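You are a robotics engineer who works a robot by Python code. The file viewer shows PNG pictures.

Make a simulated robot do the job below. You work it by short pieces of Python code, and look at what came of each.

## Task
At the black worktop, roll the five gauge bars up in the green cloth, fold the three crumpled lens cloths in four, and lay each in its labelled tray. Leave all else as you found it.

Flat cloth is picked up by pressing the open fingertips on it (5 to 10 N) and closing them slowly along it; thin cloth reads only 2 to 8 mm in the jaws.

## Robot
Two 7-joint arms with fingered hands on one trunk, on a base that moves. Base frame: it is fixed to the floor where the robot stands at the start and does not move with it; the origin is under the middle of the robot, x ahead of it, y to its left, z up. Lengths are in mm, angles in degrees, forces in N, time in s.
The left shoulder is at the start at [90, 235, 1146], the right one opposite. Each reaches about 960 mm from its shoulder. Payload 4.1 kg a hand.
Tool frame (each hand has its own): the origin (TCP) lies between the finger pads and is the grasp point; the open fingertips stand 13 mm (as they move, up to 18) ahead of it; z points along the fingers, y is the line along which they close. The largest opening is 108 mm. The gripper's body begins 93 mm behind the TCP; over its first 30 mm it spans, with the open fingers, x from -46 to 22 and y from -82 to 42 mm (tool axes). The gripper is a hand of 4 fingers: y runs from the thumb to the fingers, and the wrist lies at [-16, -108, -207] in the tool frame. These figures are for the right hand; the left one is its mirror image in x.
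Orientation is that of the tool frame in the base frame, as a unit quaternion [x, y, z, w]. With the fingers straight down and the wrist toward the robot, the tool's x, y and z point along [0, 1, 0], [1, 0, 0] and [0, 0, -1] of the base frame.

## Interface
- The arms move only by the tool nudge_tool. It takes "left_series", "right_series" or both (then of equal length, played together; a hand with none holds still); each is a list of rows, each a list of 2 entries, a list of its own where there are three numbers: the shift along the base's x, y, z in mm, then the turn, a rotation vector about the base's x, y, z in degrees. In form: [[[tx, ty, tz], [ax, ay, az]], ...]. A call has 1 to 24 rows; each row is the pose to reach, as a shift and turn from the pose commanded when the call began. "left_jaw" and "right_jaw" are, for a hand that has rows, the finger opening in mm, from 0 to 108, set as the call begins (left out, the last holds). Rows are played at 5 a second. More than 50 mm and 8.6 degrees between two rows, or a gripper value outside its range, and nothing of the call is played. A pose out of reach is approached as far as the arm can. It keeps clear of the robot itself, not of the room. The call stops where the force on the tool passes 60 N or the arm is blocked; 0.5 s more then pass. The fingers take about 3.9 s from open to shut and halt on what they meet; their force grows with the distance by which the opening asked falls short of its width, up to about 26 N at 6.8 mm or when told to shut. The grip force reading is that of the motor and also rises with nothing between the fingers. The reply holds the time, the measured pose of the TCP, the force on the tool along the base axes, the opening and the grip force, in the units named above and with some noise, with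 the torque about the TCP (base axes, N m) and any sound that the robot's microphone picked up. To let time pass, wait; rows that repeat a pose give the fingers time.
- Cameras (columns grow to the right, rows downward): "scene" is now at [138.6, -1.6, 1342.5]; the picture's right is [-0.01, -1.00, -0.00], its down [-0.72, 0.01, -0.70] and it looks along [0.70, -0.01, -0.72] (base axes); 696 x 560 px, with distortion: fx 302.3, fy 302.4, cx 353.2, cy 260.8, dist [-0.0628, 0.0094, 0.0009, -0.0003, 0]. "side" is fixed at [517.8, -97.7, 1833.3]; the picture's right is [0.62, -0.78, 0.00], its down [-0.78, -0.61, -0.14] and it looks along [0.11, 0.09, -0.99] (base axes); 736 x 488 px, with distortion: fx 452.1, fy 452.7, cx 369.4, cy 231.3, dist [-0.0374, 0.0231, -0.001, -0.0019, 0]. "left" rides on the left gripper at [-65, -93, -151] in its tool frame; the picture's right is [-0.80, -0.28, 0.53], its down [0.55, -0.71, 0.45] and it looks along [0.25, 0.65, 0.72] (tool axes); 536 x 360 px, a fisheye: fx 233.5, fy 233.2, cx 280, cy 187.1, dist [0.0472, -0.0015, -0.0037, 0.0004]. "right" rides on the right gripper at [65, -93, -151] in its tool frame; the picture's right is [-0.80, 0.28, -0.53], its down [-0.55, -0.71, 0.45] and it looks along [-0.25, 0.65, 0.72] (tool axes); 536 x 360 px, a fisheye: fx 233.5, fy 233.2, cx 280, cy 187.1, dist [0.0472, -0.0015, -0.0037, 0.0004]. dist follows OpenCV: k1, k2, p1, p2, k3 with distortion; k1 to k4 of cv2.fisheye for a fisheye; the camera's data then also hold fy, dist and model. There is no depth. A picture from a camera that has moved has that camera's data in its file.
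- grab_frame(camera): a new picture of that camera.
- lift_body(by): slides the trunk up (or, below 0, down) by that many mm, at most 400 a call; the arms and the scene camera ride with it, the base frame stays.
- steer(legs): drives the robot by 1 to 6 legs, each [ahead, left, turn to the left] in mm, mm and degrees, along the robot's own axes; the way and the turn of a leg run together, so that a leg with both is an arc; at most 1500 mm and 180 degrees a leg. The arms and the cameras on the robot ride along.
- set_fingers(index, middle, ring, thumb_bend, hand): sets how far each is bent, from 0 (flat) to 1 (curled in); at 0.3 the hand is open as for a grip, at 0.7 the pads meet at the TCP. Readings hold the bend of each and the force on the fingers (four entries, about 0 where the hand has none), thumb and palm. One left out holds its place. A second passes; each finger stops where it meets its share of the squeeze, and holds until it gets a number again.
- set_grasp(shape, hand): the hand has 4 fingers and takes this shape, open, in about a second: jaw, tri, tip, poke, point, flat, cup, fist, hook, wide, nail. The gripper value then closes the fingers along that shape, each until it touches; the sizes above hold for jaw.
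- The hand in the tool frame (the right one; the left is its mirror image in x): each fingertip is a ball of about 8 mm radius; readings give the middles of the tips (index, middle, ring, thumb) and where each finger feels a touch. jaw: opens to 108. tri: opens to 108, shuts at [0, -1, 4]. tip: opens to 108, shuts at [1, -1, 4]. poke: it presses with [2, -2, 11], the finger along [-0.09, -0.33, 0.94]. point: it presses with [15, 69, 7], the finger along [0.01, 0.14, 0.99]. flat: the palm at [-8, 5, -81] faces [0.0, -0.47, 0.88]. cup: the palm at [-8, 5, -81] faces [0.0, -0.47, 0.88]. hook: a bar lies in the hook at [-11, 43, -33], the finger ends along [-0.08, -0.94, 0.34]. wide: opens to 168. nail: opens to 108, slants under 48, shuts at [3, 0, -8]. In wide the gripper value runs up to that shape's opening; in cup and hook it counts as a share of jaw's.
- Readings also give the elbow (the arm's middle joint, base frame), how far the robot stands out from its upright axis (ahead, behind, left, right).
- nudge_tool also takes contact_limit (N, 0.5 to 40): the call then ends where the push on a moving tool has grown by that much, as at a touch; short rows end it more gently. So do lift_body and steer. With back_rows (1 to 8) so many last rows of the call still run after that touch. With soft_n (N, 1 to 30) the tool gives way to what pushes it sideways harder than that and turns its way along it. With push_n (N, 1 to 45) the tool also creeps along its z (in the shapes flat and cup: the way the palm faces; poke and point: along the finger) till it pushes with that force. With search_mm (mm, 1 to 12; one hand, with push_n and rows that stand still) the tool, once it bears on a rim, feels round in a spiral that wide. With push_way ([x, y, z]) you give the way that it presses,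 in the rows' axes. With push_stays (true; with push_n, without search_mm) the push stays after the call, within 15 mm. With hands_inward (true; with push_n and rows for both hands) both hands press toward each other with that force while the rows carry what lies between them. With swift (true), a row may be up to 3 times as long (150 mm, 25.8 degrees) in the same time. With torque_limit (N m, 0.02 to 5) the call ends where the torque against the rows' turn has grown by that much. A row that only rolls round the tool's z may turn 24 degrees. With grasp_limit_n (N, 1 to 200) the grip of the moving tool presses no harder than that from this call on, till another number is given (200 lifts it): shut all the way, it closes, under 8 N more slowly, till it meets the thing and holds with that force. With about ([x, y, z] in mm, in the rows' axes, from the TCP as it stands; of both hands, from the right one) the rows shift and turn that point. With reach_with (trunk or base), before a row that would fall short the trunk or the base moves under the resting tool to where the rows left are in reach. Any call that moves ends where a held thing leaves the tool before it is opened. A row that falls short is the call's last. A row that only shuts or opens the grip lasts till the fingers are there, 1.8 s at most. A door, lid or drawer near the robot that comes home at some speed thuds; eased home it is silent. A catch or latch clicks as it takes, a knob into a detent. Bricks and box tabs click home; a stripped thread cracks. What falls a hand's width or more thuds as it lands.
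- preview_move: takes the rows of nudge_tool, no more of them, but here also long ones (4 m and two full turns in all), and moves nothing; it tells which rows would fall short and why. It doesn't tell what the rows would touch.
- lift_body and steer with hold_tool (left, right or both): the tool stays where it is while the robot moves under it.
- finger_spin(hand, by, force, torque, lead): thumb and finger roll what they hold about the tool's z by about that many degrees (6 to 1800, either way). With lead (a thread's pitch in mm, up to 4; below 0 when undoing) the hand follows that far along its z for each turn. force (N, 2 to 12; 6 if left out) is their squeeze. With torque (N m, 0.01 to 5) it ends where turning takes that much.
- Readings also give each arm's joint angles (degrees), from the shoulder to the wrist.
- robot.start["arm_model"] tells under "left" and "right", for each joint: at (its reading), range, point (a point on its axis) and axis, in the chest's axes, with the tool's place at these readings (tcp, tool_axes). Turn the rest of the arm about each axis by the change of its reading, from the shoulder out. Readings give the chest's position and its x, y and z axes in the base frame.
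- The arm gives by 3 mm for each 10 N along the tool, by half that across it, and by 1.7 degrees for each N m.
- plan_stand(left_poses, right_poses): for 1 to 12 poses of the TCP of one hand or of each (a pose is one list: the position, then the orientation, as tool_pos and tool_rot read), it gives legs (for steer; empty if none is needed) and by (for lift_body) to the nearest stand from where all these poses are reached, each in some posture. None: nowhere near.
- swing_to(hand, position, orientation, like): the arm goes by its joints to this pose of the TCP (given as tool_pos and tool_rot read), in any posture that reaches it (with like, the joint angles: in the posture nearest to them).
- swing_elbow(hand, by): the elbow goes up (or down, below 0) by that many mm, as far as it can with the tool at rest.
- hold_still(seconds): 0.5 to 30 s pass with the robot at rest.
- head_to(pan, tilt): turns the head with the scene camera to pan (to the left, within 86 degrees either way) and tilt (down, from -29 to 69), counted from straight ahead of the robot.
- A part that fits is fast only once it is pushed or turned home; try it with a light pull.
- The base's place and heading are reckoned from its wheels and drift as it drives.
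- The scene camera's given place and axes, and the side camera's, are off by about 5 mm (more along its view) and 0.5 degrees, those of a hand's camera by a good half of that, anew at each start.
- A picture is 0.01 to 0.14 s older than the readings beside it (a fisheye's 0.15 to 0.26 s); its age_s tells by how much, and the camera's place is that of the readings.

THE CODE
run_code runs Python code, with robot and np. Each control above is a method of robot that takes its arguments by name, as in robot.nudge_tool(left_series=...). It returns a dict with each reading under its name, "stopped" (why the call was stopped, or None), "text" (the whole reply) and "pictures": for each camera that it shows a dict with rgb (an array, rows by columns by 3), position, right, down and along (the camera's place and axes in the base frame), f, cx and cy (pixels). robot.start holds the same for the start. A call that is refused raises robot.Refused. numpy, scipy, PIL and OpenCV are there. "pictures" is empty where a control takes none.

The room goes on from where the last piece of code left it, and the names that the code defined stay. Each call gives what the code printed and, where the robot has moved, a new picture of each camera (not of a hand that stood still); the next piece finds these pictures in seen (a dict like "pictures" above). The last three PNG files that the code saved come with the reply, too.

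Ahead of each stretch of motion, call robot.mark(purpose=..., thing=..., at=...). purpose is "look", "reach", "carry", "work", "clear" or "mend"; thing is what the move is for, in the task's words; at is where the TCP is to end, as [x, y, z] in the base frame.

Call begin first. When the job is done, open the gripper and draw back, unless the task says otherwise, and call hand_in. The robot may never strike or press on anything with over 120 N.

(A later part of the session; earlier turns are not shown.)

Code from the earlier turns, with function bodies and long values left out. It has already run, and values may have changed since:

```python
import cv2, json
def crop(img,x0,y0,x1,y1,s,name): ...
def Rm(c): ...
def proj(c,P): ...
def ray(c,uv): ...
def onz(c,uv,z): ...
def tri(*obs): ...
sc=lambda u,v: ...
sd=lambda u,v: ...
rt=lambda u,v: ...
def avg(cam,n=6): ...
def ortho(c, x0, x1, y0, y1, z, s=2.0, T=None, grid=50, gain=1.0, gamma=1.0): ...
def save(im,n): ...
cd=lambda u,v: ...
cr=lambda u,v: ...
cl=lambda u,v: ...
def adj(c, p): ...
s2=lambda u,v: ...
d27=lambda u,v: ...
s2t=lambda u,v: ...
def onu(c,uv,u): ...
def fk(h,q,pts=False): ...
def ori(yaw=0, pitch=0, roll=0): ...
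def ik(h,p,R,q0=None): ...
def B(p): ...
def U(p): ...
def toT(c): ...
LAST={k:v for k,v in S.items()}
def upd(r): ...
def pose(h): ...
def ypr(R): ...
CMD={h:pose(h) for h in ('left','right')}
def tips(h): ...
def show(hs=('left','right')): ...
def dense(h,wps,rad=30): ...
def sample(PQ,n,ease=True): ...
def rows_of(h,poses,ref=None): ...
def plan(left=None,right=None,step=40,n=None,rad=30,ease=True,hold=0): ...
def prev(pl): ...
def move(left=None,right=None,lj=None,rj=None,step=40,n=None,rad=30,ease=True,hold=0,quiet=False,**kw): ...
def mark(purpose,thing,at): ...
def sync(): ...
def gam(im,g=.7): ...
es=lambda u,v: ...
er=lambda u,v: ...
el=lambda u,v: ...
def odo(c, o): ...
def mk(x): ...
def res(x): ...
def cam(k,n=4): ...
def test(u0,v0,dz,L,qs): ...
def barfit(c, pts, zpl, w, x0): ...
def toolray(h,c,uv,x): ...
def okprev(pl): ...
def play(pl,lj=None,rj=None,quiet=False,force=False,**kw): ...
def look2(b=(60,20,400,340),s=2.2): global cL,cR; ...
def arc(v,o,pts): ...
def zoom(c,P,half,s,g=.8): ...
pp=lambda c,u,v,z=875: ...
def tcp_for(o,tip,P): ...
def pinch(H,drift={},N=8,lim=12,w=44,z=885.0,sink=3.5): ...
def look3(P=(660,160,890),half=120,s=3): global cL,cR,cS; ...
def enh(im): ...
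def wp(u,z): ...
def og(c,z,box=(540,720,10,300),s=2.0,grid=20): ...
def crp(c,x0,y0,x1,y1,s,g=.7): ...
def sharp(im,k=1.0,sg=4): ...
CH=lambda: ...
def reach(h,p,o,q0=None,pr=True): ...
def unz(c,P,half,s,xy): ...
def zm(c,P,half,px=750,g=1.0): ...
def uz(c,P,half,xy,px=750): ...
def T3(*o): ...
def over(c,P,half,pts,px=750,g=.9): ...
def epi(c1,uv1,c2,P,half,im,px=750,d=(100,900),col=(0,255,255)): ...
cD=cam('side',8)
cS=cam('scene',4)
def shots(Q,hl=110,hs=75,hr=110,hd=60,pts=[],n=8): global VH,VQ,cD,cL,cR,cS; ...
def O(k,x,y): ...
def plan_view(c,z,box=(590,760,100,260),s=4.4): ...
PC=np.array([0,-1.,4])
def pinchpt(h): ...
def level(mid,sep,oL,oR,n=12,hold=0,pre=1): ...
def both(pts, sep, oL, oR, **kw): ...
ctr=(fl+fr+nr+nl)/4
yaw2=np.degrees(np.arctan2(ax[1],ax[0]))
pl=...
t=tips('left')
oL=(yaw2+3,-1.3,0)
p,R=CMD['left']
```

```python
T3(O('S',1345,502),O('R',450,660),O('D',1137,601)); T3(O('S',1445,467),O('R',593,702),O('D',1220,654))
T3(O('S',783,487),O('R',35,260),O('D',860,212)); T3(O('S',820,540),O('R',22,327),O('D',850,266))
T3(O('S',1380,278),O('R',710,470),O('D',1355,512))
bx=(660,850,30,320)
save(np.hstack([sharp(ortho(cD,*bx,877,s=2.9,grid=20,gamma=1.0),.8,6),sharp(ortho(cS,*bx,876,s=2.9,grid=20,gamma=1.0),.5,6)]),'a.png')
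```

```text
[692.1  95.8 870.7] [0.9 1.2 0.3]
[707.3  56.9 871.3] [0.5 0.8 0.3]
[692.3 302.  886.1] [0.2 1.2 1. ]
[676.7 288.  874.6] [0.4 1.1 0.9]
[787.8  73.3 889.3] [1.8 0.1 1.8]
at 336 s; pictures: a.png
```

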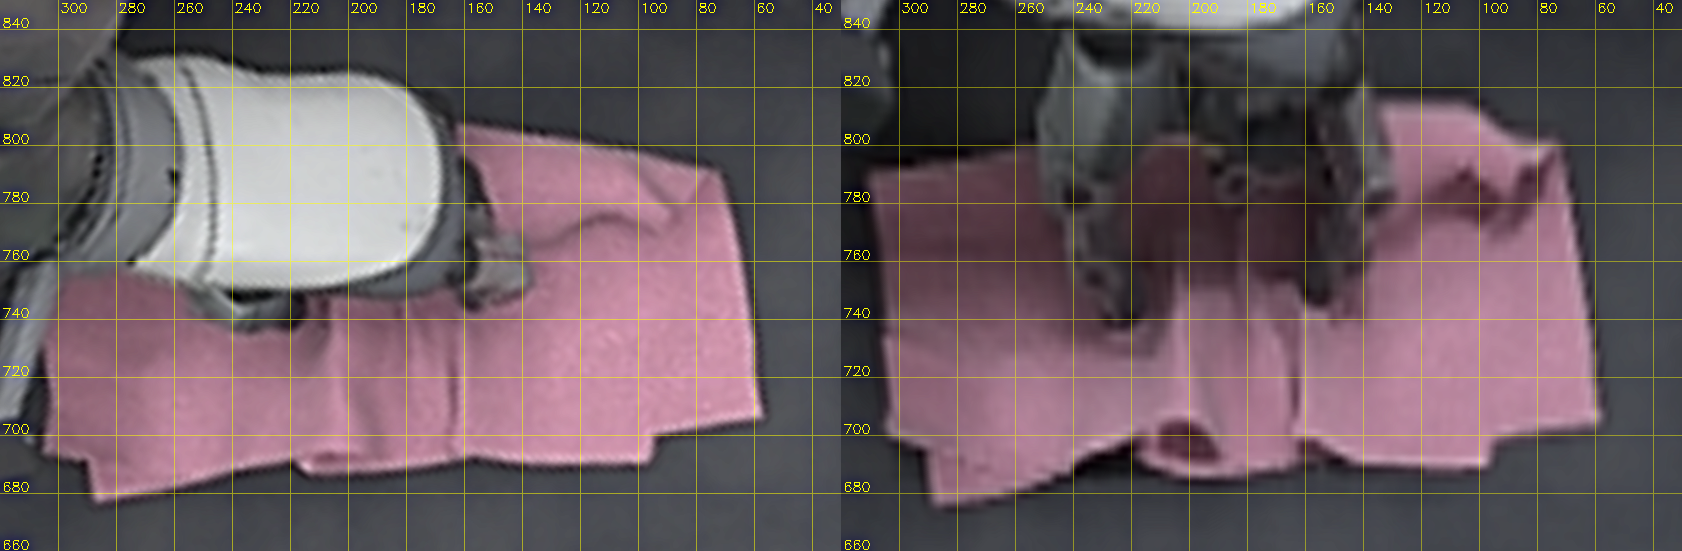

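```python
oR=(0,-9,4); tR=np.array([-5.5,-48,2.5])
def thR(u,v,z): return (tcp_for(oR,tR,(u,v,z)),oR)
mark('mend','pink lens cloth',thR(729,72,881)[0])
oL=(yaw2+3,0,0)
pl=plan(left=[((744,183,915),oL),((785,275,935),oL)],right=[thR(700,40,945),thR(721,110,915),thR(722,112,888)],n=11,rad=15)
r=play(pl,lj=100,rj=80,quiet=True)
print(tips('right').round(1)[[0,3]])
off=tips('right')[3]-np.array([722,112,888])
r=move(right=[(thR(722,112,880.0)[0]-off,oR)],n=3)
print(tips('right').round(1)[[0,3]])
p,R=CMD['right']
r=move(right=[(p+[5,-24,0],R)],n=5)
print(tips('right').round(1)[[0,3]])
shots((744,177,885),hl=130,hs=60,hr=130,hd=75)
```

```text
[[816.3 118.3 902.1]
 [722.3 113.6 887.5]]
right joints allow a turn about the tool's z of: [330.0, -50.0]|the left forearm leant on something, up to 37 N|hardest press of base, trunk or arm so far: 39 N
right p [769.  117.3 891.6] ypr [-0.1 -9.1  4.2] F [-0.8  3.1  5.2] w 83.3 g 0.1 ff [0.0, 0.0, 0.0, 0.0, 0.0, 0.0] q [  63   41  -67  104 -152   75  -99] elb [ 549. -232. 1138.]
[[816.4 117.4 895. ]
 [722.3 112.6 880.7]]
right joints allow a turn about the tool's z of: [330.0, -50.0]|the left forearm leant on something, up to 34 N|hardest press of base, trunk or arm so far: 39 N
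right p [773.3  93.3 891.5] ypr [-0.  -9.   4.1] F [-0.6  3.1  1.8] w 82.6 g 0.0 ff [0.1, 0.1, 0.0, 0.1, 0.1, 0.0] q [  62   44  -67  105 -150   72 -100] elb [ 541. -251. 1144.]
[[820.6  93.5 894.9]
 [727.6  89.  881. ]]
at 341 s; hardest press of base, trunk or arm so far: 39 N; pictures: scene, right, left, side, a.png, b.png
```

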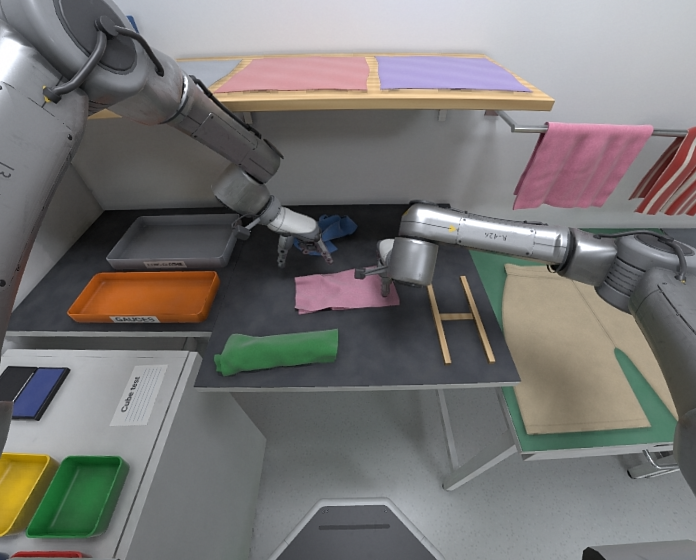

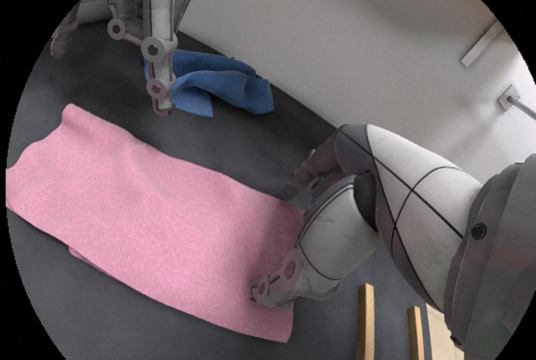

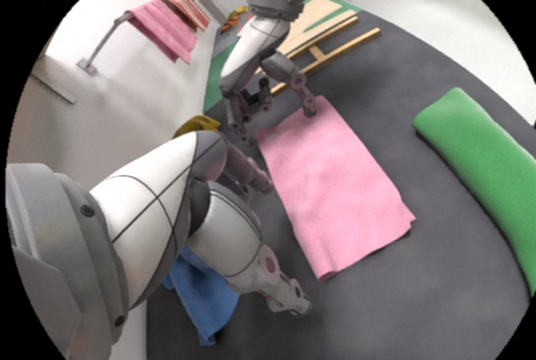

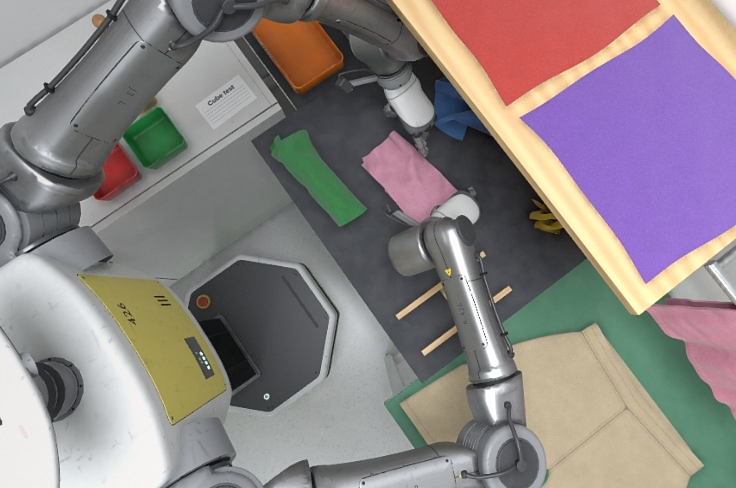

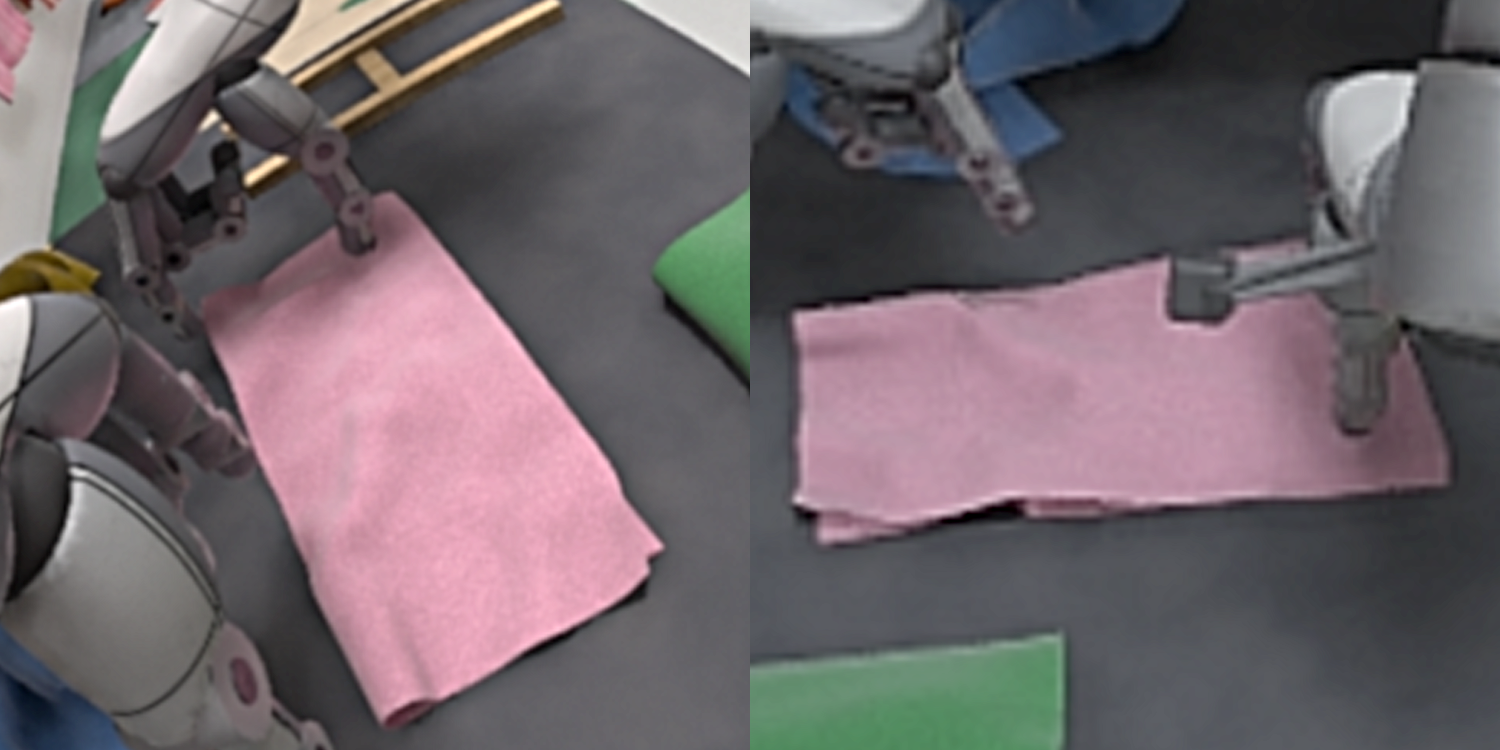

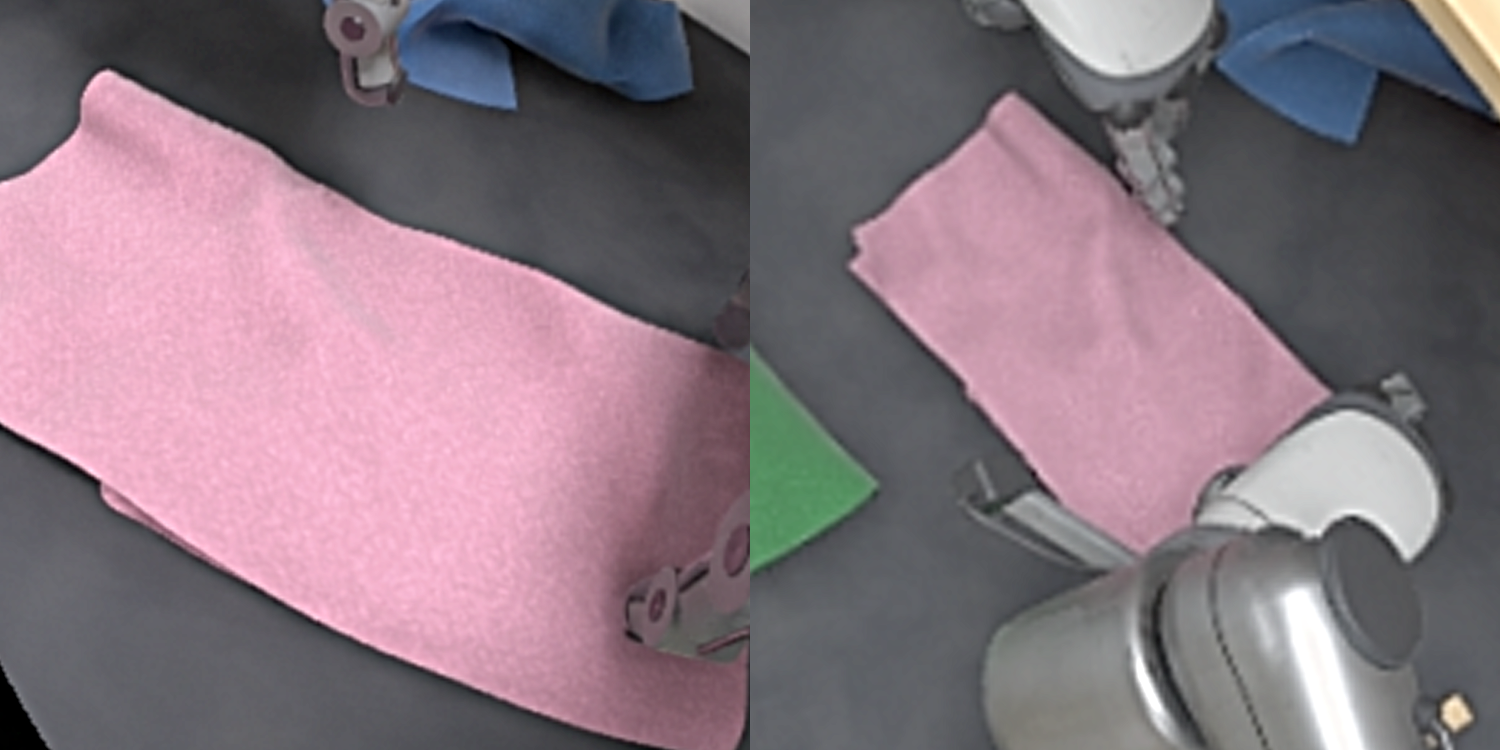

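```python
show(['left'])
qc=np.array(LAST['left_joint angles']); Pc=fk('left',qc,True)[2]+CH(); print(Pc.round())
mark('mend','left forearm off the shelf',(735,280,925))
pR,RR=CMD['right']
r=move(left=[((735,280,925),CMD['left'][1])],right=[(pR+[0,0,15],RR),((745,20,965),(5,-8,8))],n=7,rad=8)
print(r['text'][-600:])
```

```text
left p [781.2 273.4 930.5] ypr [-82.1   0.4  -0.1] F [ 0.1 -0.2  2.1] w 102.8 g 0.0 ff [0.0, 0.0, 0.0, 0.1, 0.0, 0.0] q [ 113   29 -148   78 -147  -37 -106] elb [ 577.  419. 1403.]
[[ 199.  331. 1236.]
 [ 219.  395. 1265.]
 [ 322.  404. 1315.]
 [ 576.  414. 1405.]
 [ 666.  391. 1346.]
 [ 780.  378. 1142.]
 [ 785.  346. 1098.]]
left joints allow a turn about the tool's z of: [50.0, -360.0]|right joints allow a turn about the tool's z of: [350.0, -40.0]|the left forearm leant on something, up to 32 N|hardest press of base, trunk or arm so far: 39 N
left p [734.9 281.1 922.2] ypr [-81.9   0.2   0.2] F [0.6 1.2 2.3] w 102.8 g 0.0 ff [0.1, 0.0, 0.0, 0.0, 0.0, 0.0] q [ 115   33 -146   89 -144  -29 -112] elb [ 568.  442. 1420.]
right p [745.   20.5 964.9] ypr [ 4.8 -8.4  8.2] F [ 0.1  2.2 -1.2] w 83.9 g 0.0 ff [0.1, 0.0, 0.0, 0.0, 0.0, 0.0] q [  63   62  -63  115 -137   62 -107] elb [ 486. -342. 1207.]
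s: [62.8, 62.2, -63.1, 115.3, -136.7, 61.9, -106.7]
right_elbow: [377.0, -461.0, 1207.0]
left joints allow a turn about the tool's z of: [50.0, -360.0]
right joints allow a turn about the tool's z of: [350.0, -40.0]
the left forearm leant on something, up to 32 N
trunk travel left (down, up): [-743.0, 197.0]
robot x, y, heading: [176.2, 128.0, -15.7]
stands out: [700.0, 290.0, 340.0, 580.0]
chest position: [180.4, 124.6, 1235.8]
chest axes: [[0.9624, -0.2717, -0.0046], [0.2717, 0.9624, 0.0008], [0.0042, -0.002, 1.0]]
head pan, tilt: [-0.8, 45.5]
hardest press of base, trunk or arm so far: 39 N
at 344 s; hardest press of base, trunk or arm so far: 39 N; pictures: scene, right, left, side
```

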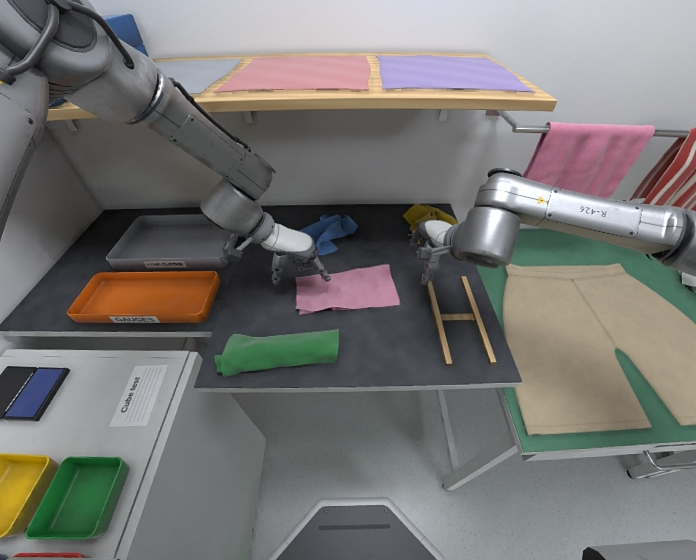

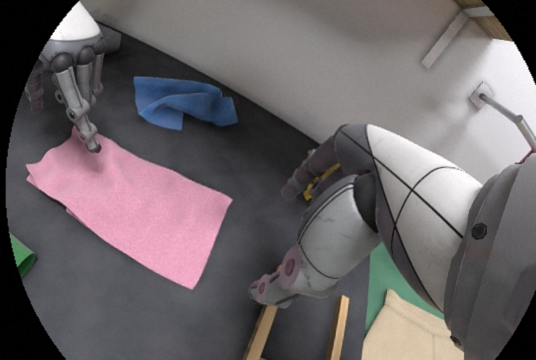

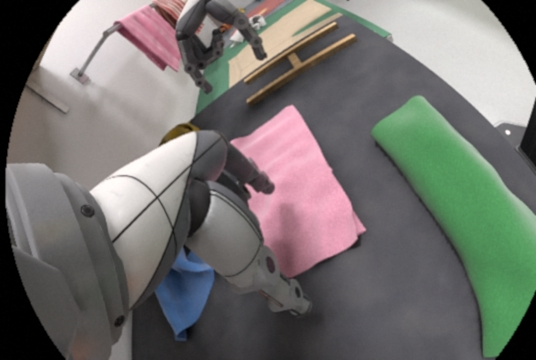

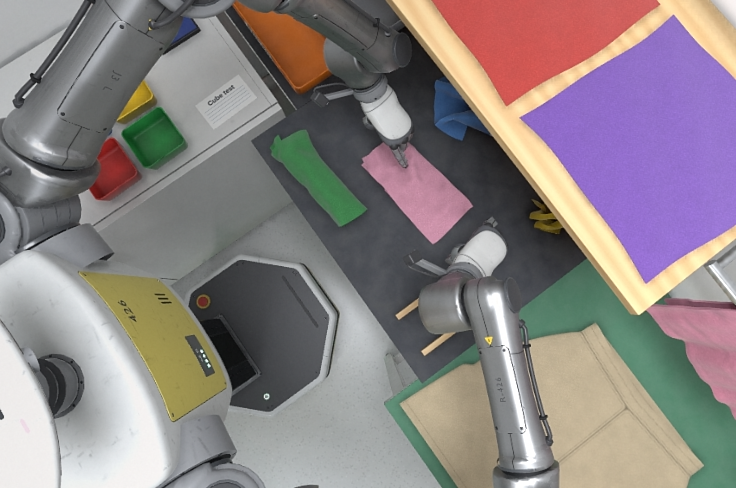

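```python
def segd(a,b,box):
    t=np.linspace(0,1,25)[:,None]; P=a+(b-a)*t; lo,hi=np.array(box[0]),np.array(box[1])
    return np.linalg.norm(np.maximum(0,np.maximum(lo-P,P-hi)),axis=1).min()
SHELF=((772,-157,1280),(1110,1012,1312))
BRK=[((900,v-8,1255),(1110,v+8,1280)) for v in (-85,440,931)]+[((1080,v-8,1137),(1110,v+8,1280)) for v in (-85,440,931)]
def clr(h,q=None):
    q=np.array(LAST[h+'_joint angles']) if q is None else q
    T,R,P,A=fk(h,q,True); P=P+CH(); T=T+CH()
    segs=[(P[2],P[3]),(P[3],P[4]),(P[4],P[5]),(P[5],P[6]),(P[6],T)]
    return min(segd(a,b,bx) for a,b in segs for bx in [SHELF]+BRK), P[3]
def sim(pl,pr=True):
    out={}
    for h,rows in pl.items():
        q=np.array(LAST[h+'_joint angles']); m=1e9; em=0; zl=1e9
        for p,R in rows:
            q,e=ik(h,p-CH(),R,q); c,el=clr(h,q); m=min(m,c); em=max(em,e); zl=min(zl,el[2])
        out[h]=m
        if pr: print(h,'min shelf clearance of arm axis %.0f'%m,'ik err %.0f'%em,'end q',q.round().astype(int),'elbow',el.round(),'lowest elbow',round(zl))
    return out
print(clr('left'),clr('left',qc))
cD=cam('side',8); cS=cam('scene',8); cR=cam('right',8)
bx=(660,850,30,320)
save(np.hstack([sharp(ortho(cD,*bx,877,s=2.9,grid=20,gamma=1.0),.8,6),sharp(ortho(cS,*bx,876,s=2.9,grid=20,gamma=1.0),.5,6)]),'a.png')
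```

```text
(np.float64(88.43887624072052), array([ 569.5,  439.8, 1421.4])) (np.float64(58.14056884978001), array([ 578.6,  416.8, 1404.6]))
at 344 s; hardest press of base, trunk or arm so far: 39 N; pictures: a.png
```

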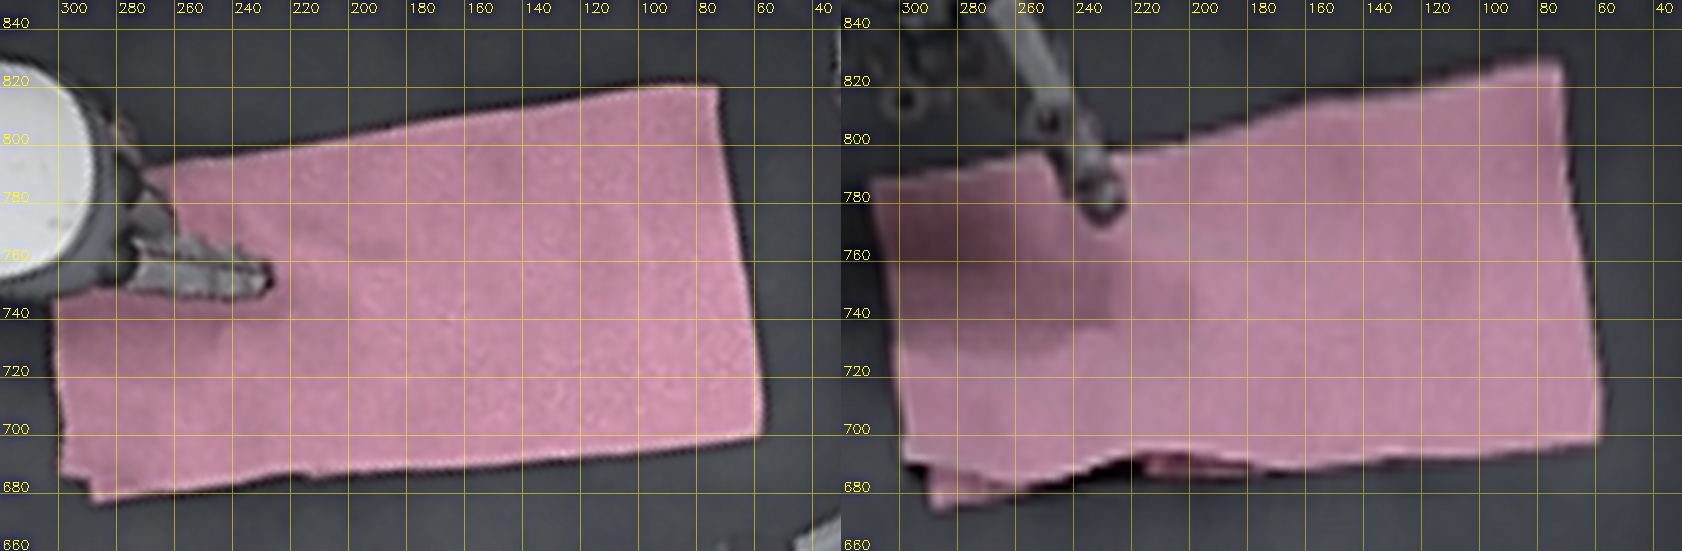

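```python
import inspect
show()
```

```text
left p [734.9 281.1 922.2] ypr [-81.9   0.2   0.2] F [0.6 1.2 2.3] w 102.8 g 0.0 ff [0.1, 0.0, 0.0, 0.0, 0.0, 0.0] q [ 115   33 -146   89 -144  -29 -112] elb [ 568.  442. 1420.]
right p [745.   20.5 964.9] ypr [ 4.8 -8.4  8.2] F [ 0.1  2.2 -1.2] w 83.9 g 0.0 ff [0.1, 0.0, 0.0, 0.0, 0.0, 0.0] q [  63   62  -63  115 -137   62 -107] elb [ 486. -342. 1207.]
at 344 s; hardest press of base, trunk or arm so far: 39 N; pictures: none, as the robot has not moved
```

```python
import dis
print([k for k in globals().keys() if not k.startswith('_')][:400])
shots((745,260,880),hl=160,hs=130,hr=160,hd=110)
s=cam('scene',4); d=cam('side',4)
print(type(s), s.keys() if isinstance(s,dict) else None)
```

```text
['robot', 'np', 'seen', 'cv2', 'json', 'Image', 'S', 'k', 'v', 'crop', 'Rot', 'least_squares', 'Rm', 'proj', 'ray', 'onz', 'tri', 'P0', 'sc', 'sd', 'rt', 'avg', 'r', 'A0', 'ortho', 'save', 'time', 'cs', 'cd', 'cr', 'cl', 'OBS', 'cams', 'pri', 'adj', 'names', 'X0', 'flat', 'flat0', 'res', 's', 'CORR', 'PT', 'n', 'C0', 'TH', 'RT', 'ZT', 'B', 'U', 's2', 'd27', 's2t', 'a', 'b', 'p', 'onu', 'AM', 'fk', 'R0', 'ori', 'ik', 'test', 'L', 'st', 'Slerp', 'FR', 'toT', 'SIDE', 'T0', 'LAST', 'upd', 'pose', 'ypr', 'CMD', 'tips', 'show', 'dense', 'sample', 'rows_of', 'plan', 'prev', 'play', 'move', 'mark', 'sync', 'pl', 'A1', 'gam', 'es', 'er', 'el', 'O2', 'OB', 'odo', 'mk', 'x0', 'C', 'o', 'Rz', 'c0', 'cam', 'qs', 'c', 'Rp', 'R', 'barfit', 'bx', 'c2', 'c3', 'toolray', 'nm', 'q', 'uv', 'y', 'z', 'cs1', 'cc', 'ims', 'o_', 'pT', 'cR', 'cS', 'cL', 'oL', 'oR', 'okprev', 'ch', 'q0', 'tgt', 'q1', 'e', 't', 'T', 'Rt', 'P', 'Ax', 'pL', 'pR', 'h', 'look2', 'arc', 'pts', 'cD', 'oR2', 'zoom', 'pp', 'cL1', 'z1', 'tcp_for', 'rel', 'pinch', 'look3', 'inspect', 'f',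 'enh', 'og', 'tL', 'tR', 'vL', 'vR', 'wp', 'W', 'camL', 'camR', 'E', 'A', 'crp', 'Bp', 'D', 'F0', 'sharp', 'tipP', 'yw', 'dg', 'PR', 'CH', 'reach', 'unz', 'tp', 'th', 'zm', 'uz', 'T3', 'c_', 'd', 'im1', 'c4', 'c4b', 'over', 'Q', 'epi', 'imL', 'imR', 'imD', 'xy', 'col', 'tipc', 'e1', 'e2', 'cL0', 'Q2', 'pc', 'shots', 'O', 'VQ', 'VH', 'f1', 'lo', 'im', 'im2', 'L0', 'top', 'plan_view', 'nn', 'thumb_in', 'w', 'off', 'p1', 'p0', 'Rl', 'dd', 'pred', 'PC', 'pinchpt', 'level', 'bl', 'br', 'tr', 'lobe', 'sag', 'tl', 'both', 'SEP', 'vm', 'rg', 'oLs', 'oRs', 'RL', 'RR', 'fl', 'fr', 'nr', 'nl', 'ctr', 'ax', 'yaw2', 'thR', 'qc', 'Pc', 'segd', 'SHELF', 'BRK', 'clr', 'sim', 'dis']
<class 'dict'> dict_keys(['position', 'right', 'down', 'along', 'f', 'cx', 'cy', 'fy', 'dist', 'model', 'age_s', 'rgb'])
at 344 s; hardest press of base, trunk or arm so far: 39 N; pictures: a.png, b.png
```

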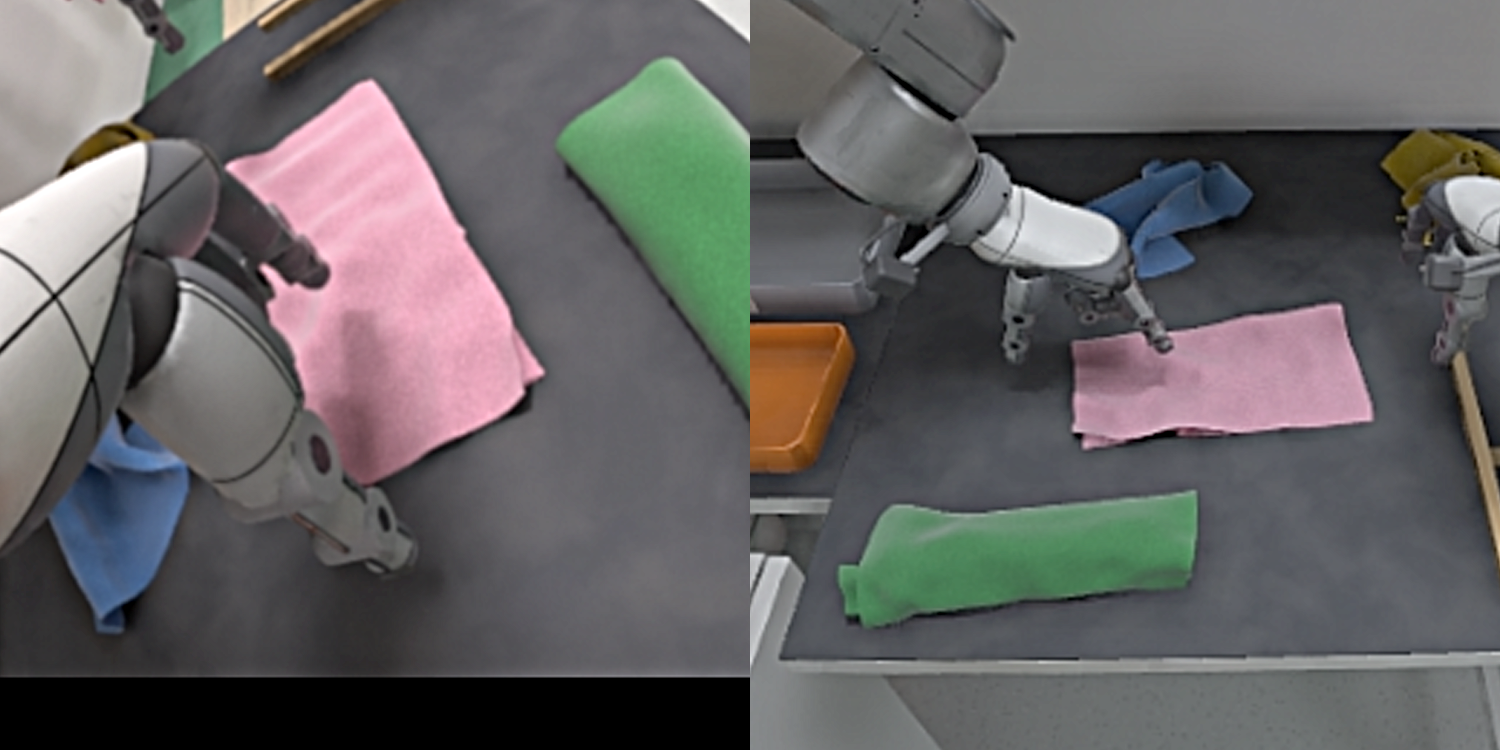

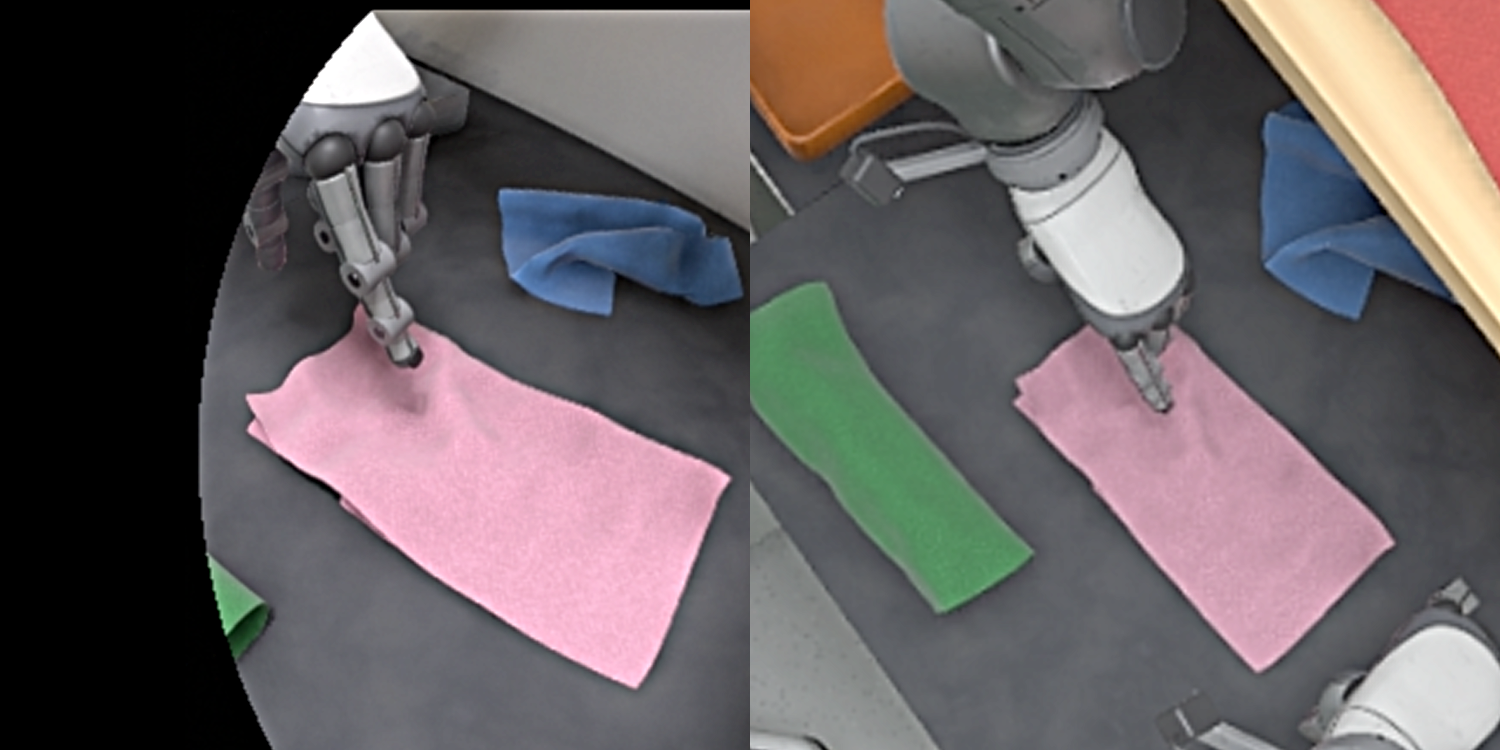

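```python
s=cam('scene',6); d=cam('side',6)
save(cv2.resize(s['rgb'].astype(np.uint8),None,fx=2,fy=2,interpolation=cv2.INTER_CUBIC),'a.png')
save(cv2.resize(d['rgb'].astype(np.uint8),None,fx=2,fy=2,interpolation=cv2.INTER_CUBIC),'b.png')
print(tips('left'))
print(PC)
print(CMD)
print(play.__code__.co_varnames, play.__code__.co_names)
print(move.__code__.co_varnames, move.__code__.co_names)
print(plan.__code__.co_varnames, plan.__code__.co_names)
```

```text
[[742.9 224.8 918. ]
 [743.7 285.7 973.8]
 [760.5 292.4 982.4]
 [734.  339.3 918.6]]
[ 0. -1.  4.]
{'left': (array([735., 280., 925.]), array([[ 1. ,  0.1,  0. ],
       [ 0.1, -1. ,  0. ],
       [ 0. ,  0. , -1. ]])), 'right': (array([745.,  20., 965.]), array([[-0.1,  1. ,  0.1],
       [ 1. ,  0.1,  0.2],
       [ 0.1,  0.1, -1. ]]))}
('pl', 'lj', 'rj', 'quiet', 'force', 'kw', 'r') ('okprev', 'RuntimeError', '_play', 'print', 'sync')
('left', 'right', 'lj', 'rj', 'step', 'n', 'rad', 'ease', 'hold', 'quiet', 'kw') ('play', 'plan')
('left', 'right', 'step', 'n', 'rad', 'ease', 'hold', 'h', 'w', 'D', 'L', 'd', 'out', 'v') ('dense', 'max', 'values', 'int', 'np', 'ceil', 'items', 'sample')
at 344 s; hardest press of base, trunk or arm so far: 39 N; pictures: a.png, b.png
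```

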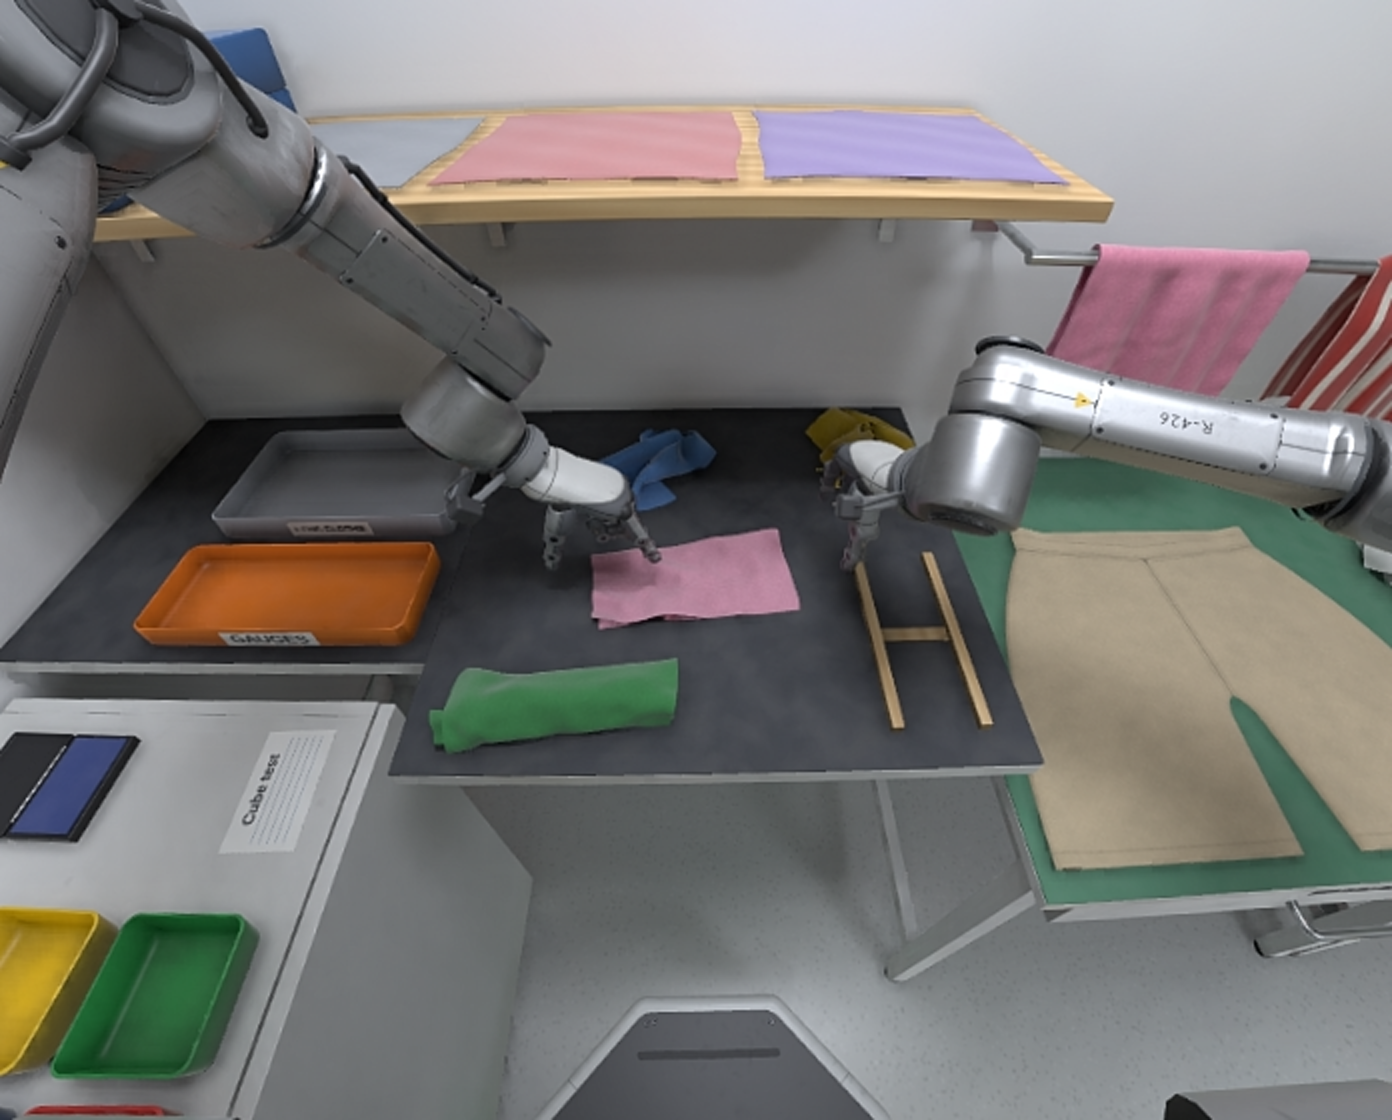

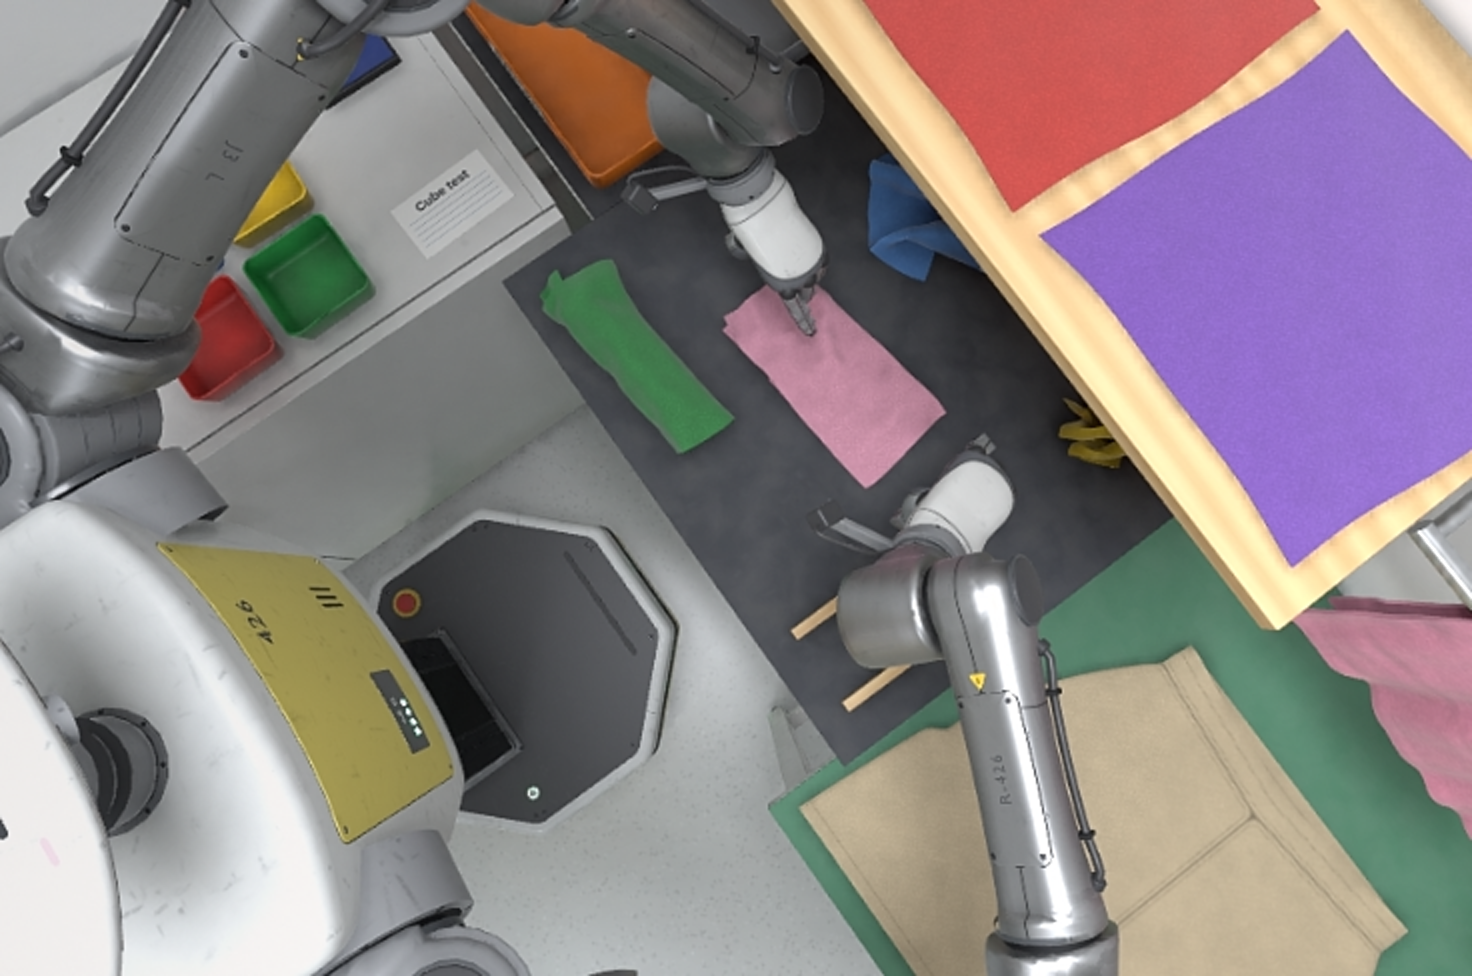

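```python
mark('reach','pink lens cloth',(738,281,884.5))
pl=plan(left=[((738,281,884.5),(-82,-2,0))],n=9,hold=2)
sim(pl)
r=play(pl,lj=50)
print(tips('left'))
shots((738,285,880),hl=90,hs=80,hr=80,hd=60)
```

```text
left min shelf clearance of arm axis 88 ik err 0 end q [ 107   35 -141   86 -149  -28 -113] elbow [ 583.  464. 1377.] lowest elbow 1377
left joints allow a turn about the tool's z of: [50.0, -360.0]|hardest press of base, trunk or arm so far: 39 N
left p [738.3 282.2 883.5] ypr [-82.   -1.6   0.3] F [-0.2  2.5  7.5] w 50.0 g 0.1 ff [0.1, 0.0, 0.1, 0.0, 4.9, 0.0] q [ 109   33 -143   86 -144  -28 -116] elb [ 580.  457. 1382.]
[[742.6 250.  880.4]
 [746.8 288.4 935. ]
 [763.5 295.3 943.5]
 [736.5 315.  880.1]]
at 346 s; hardest press of base, trunk or arm so far: 39 N; pictures: scene, left, side, a.png, b.png
```

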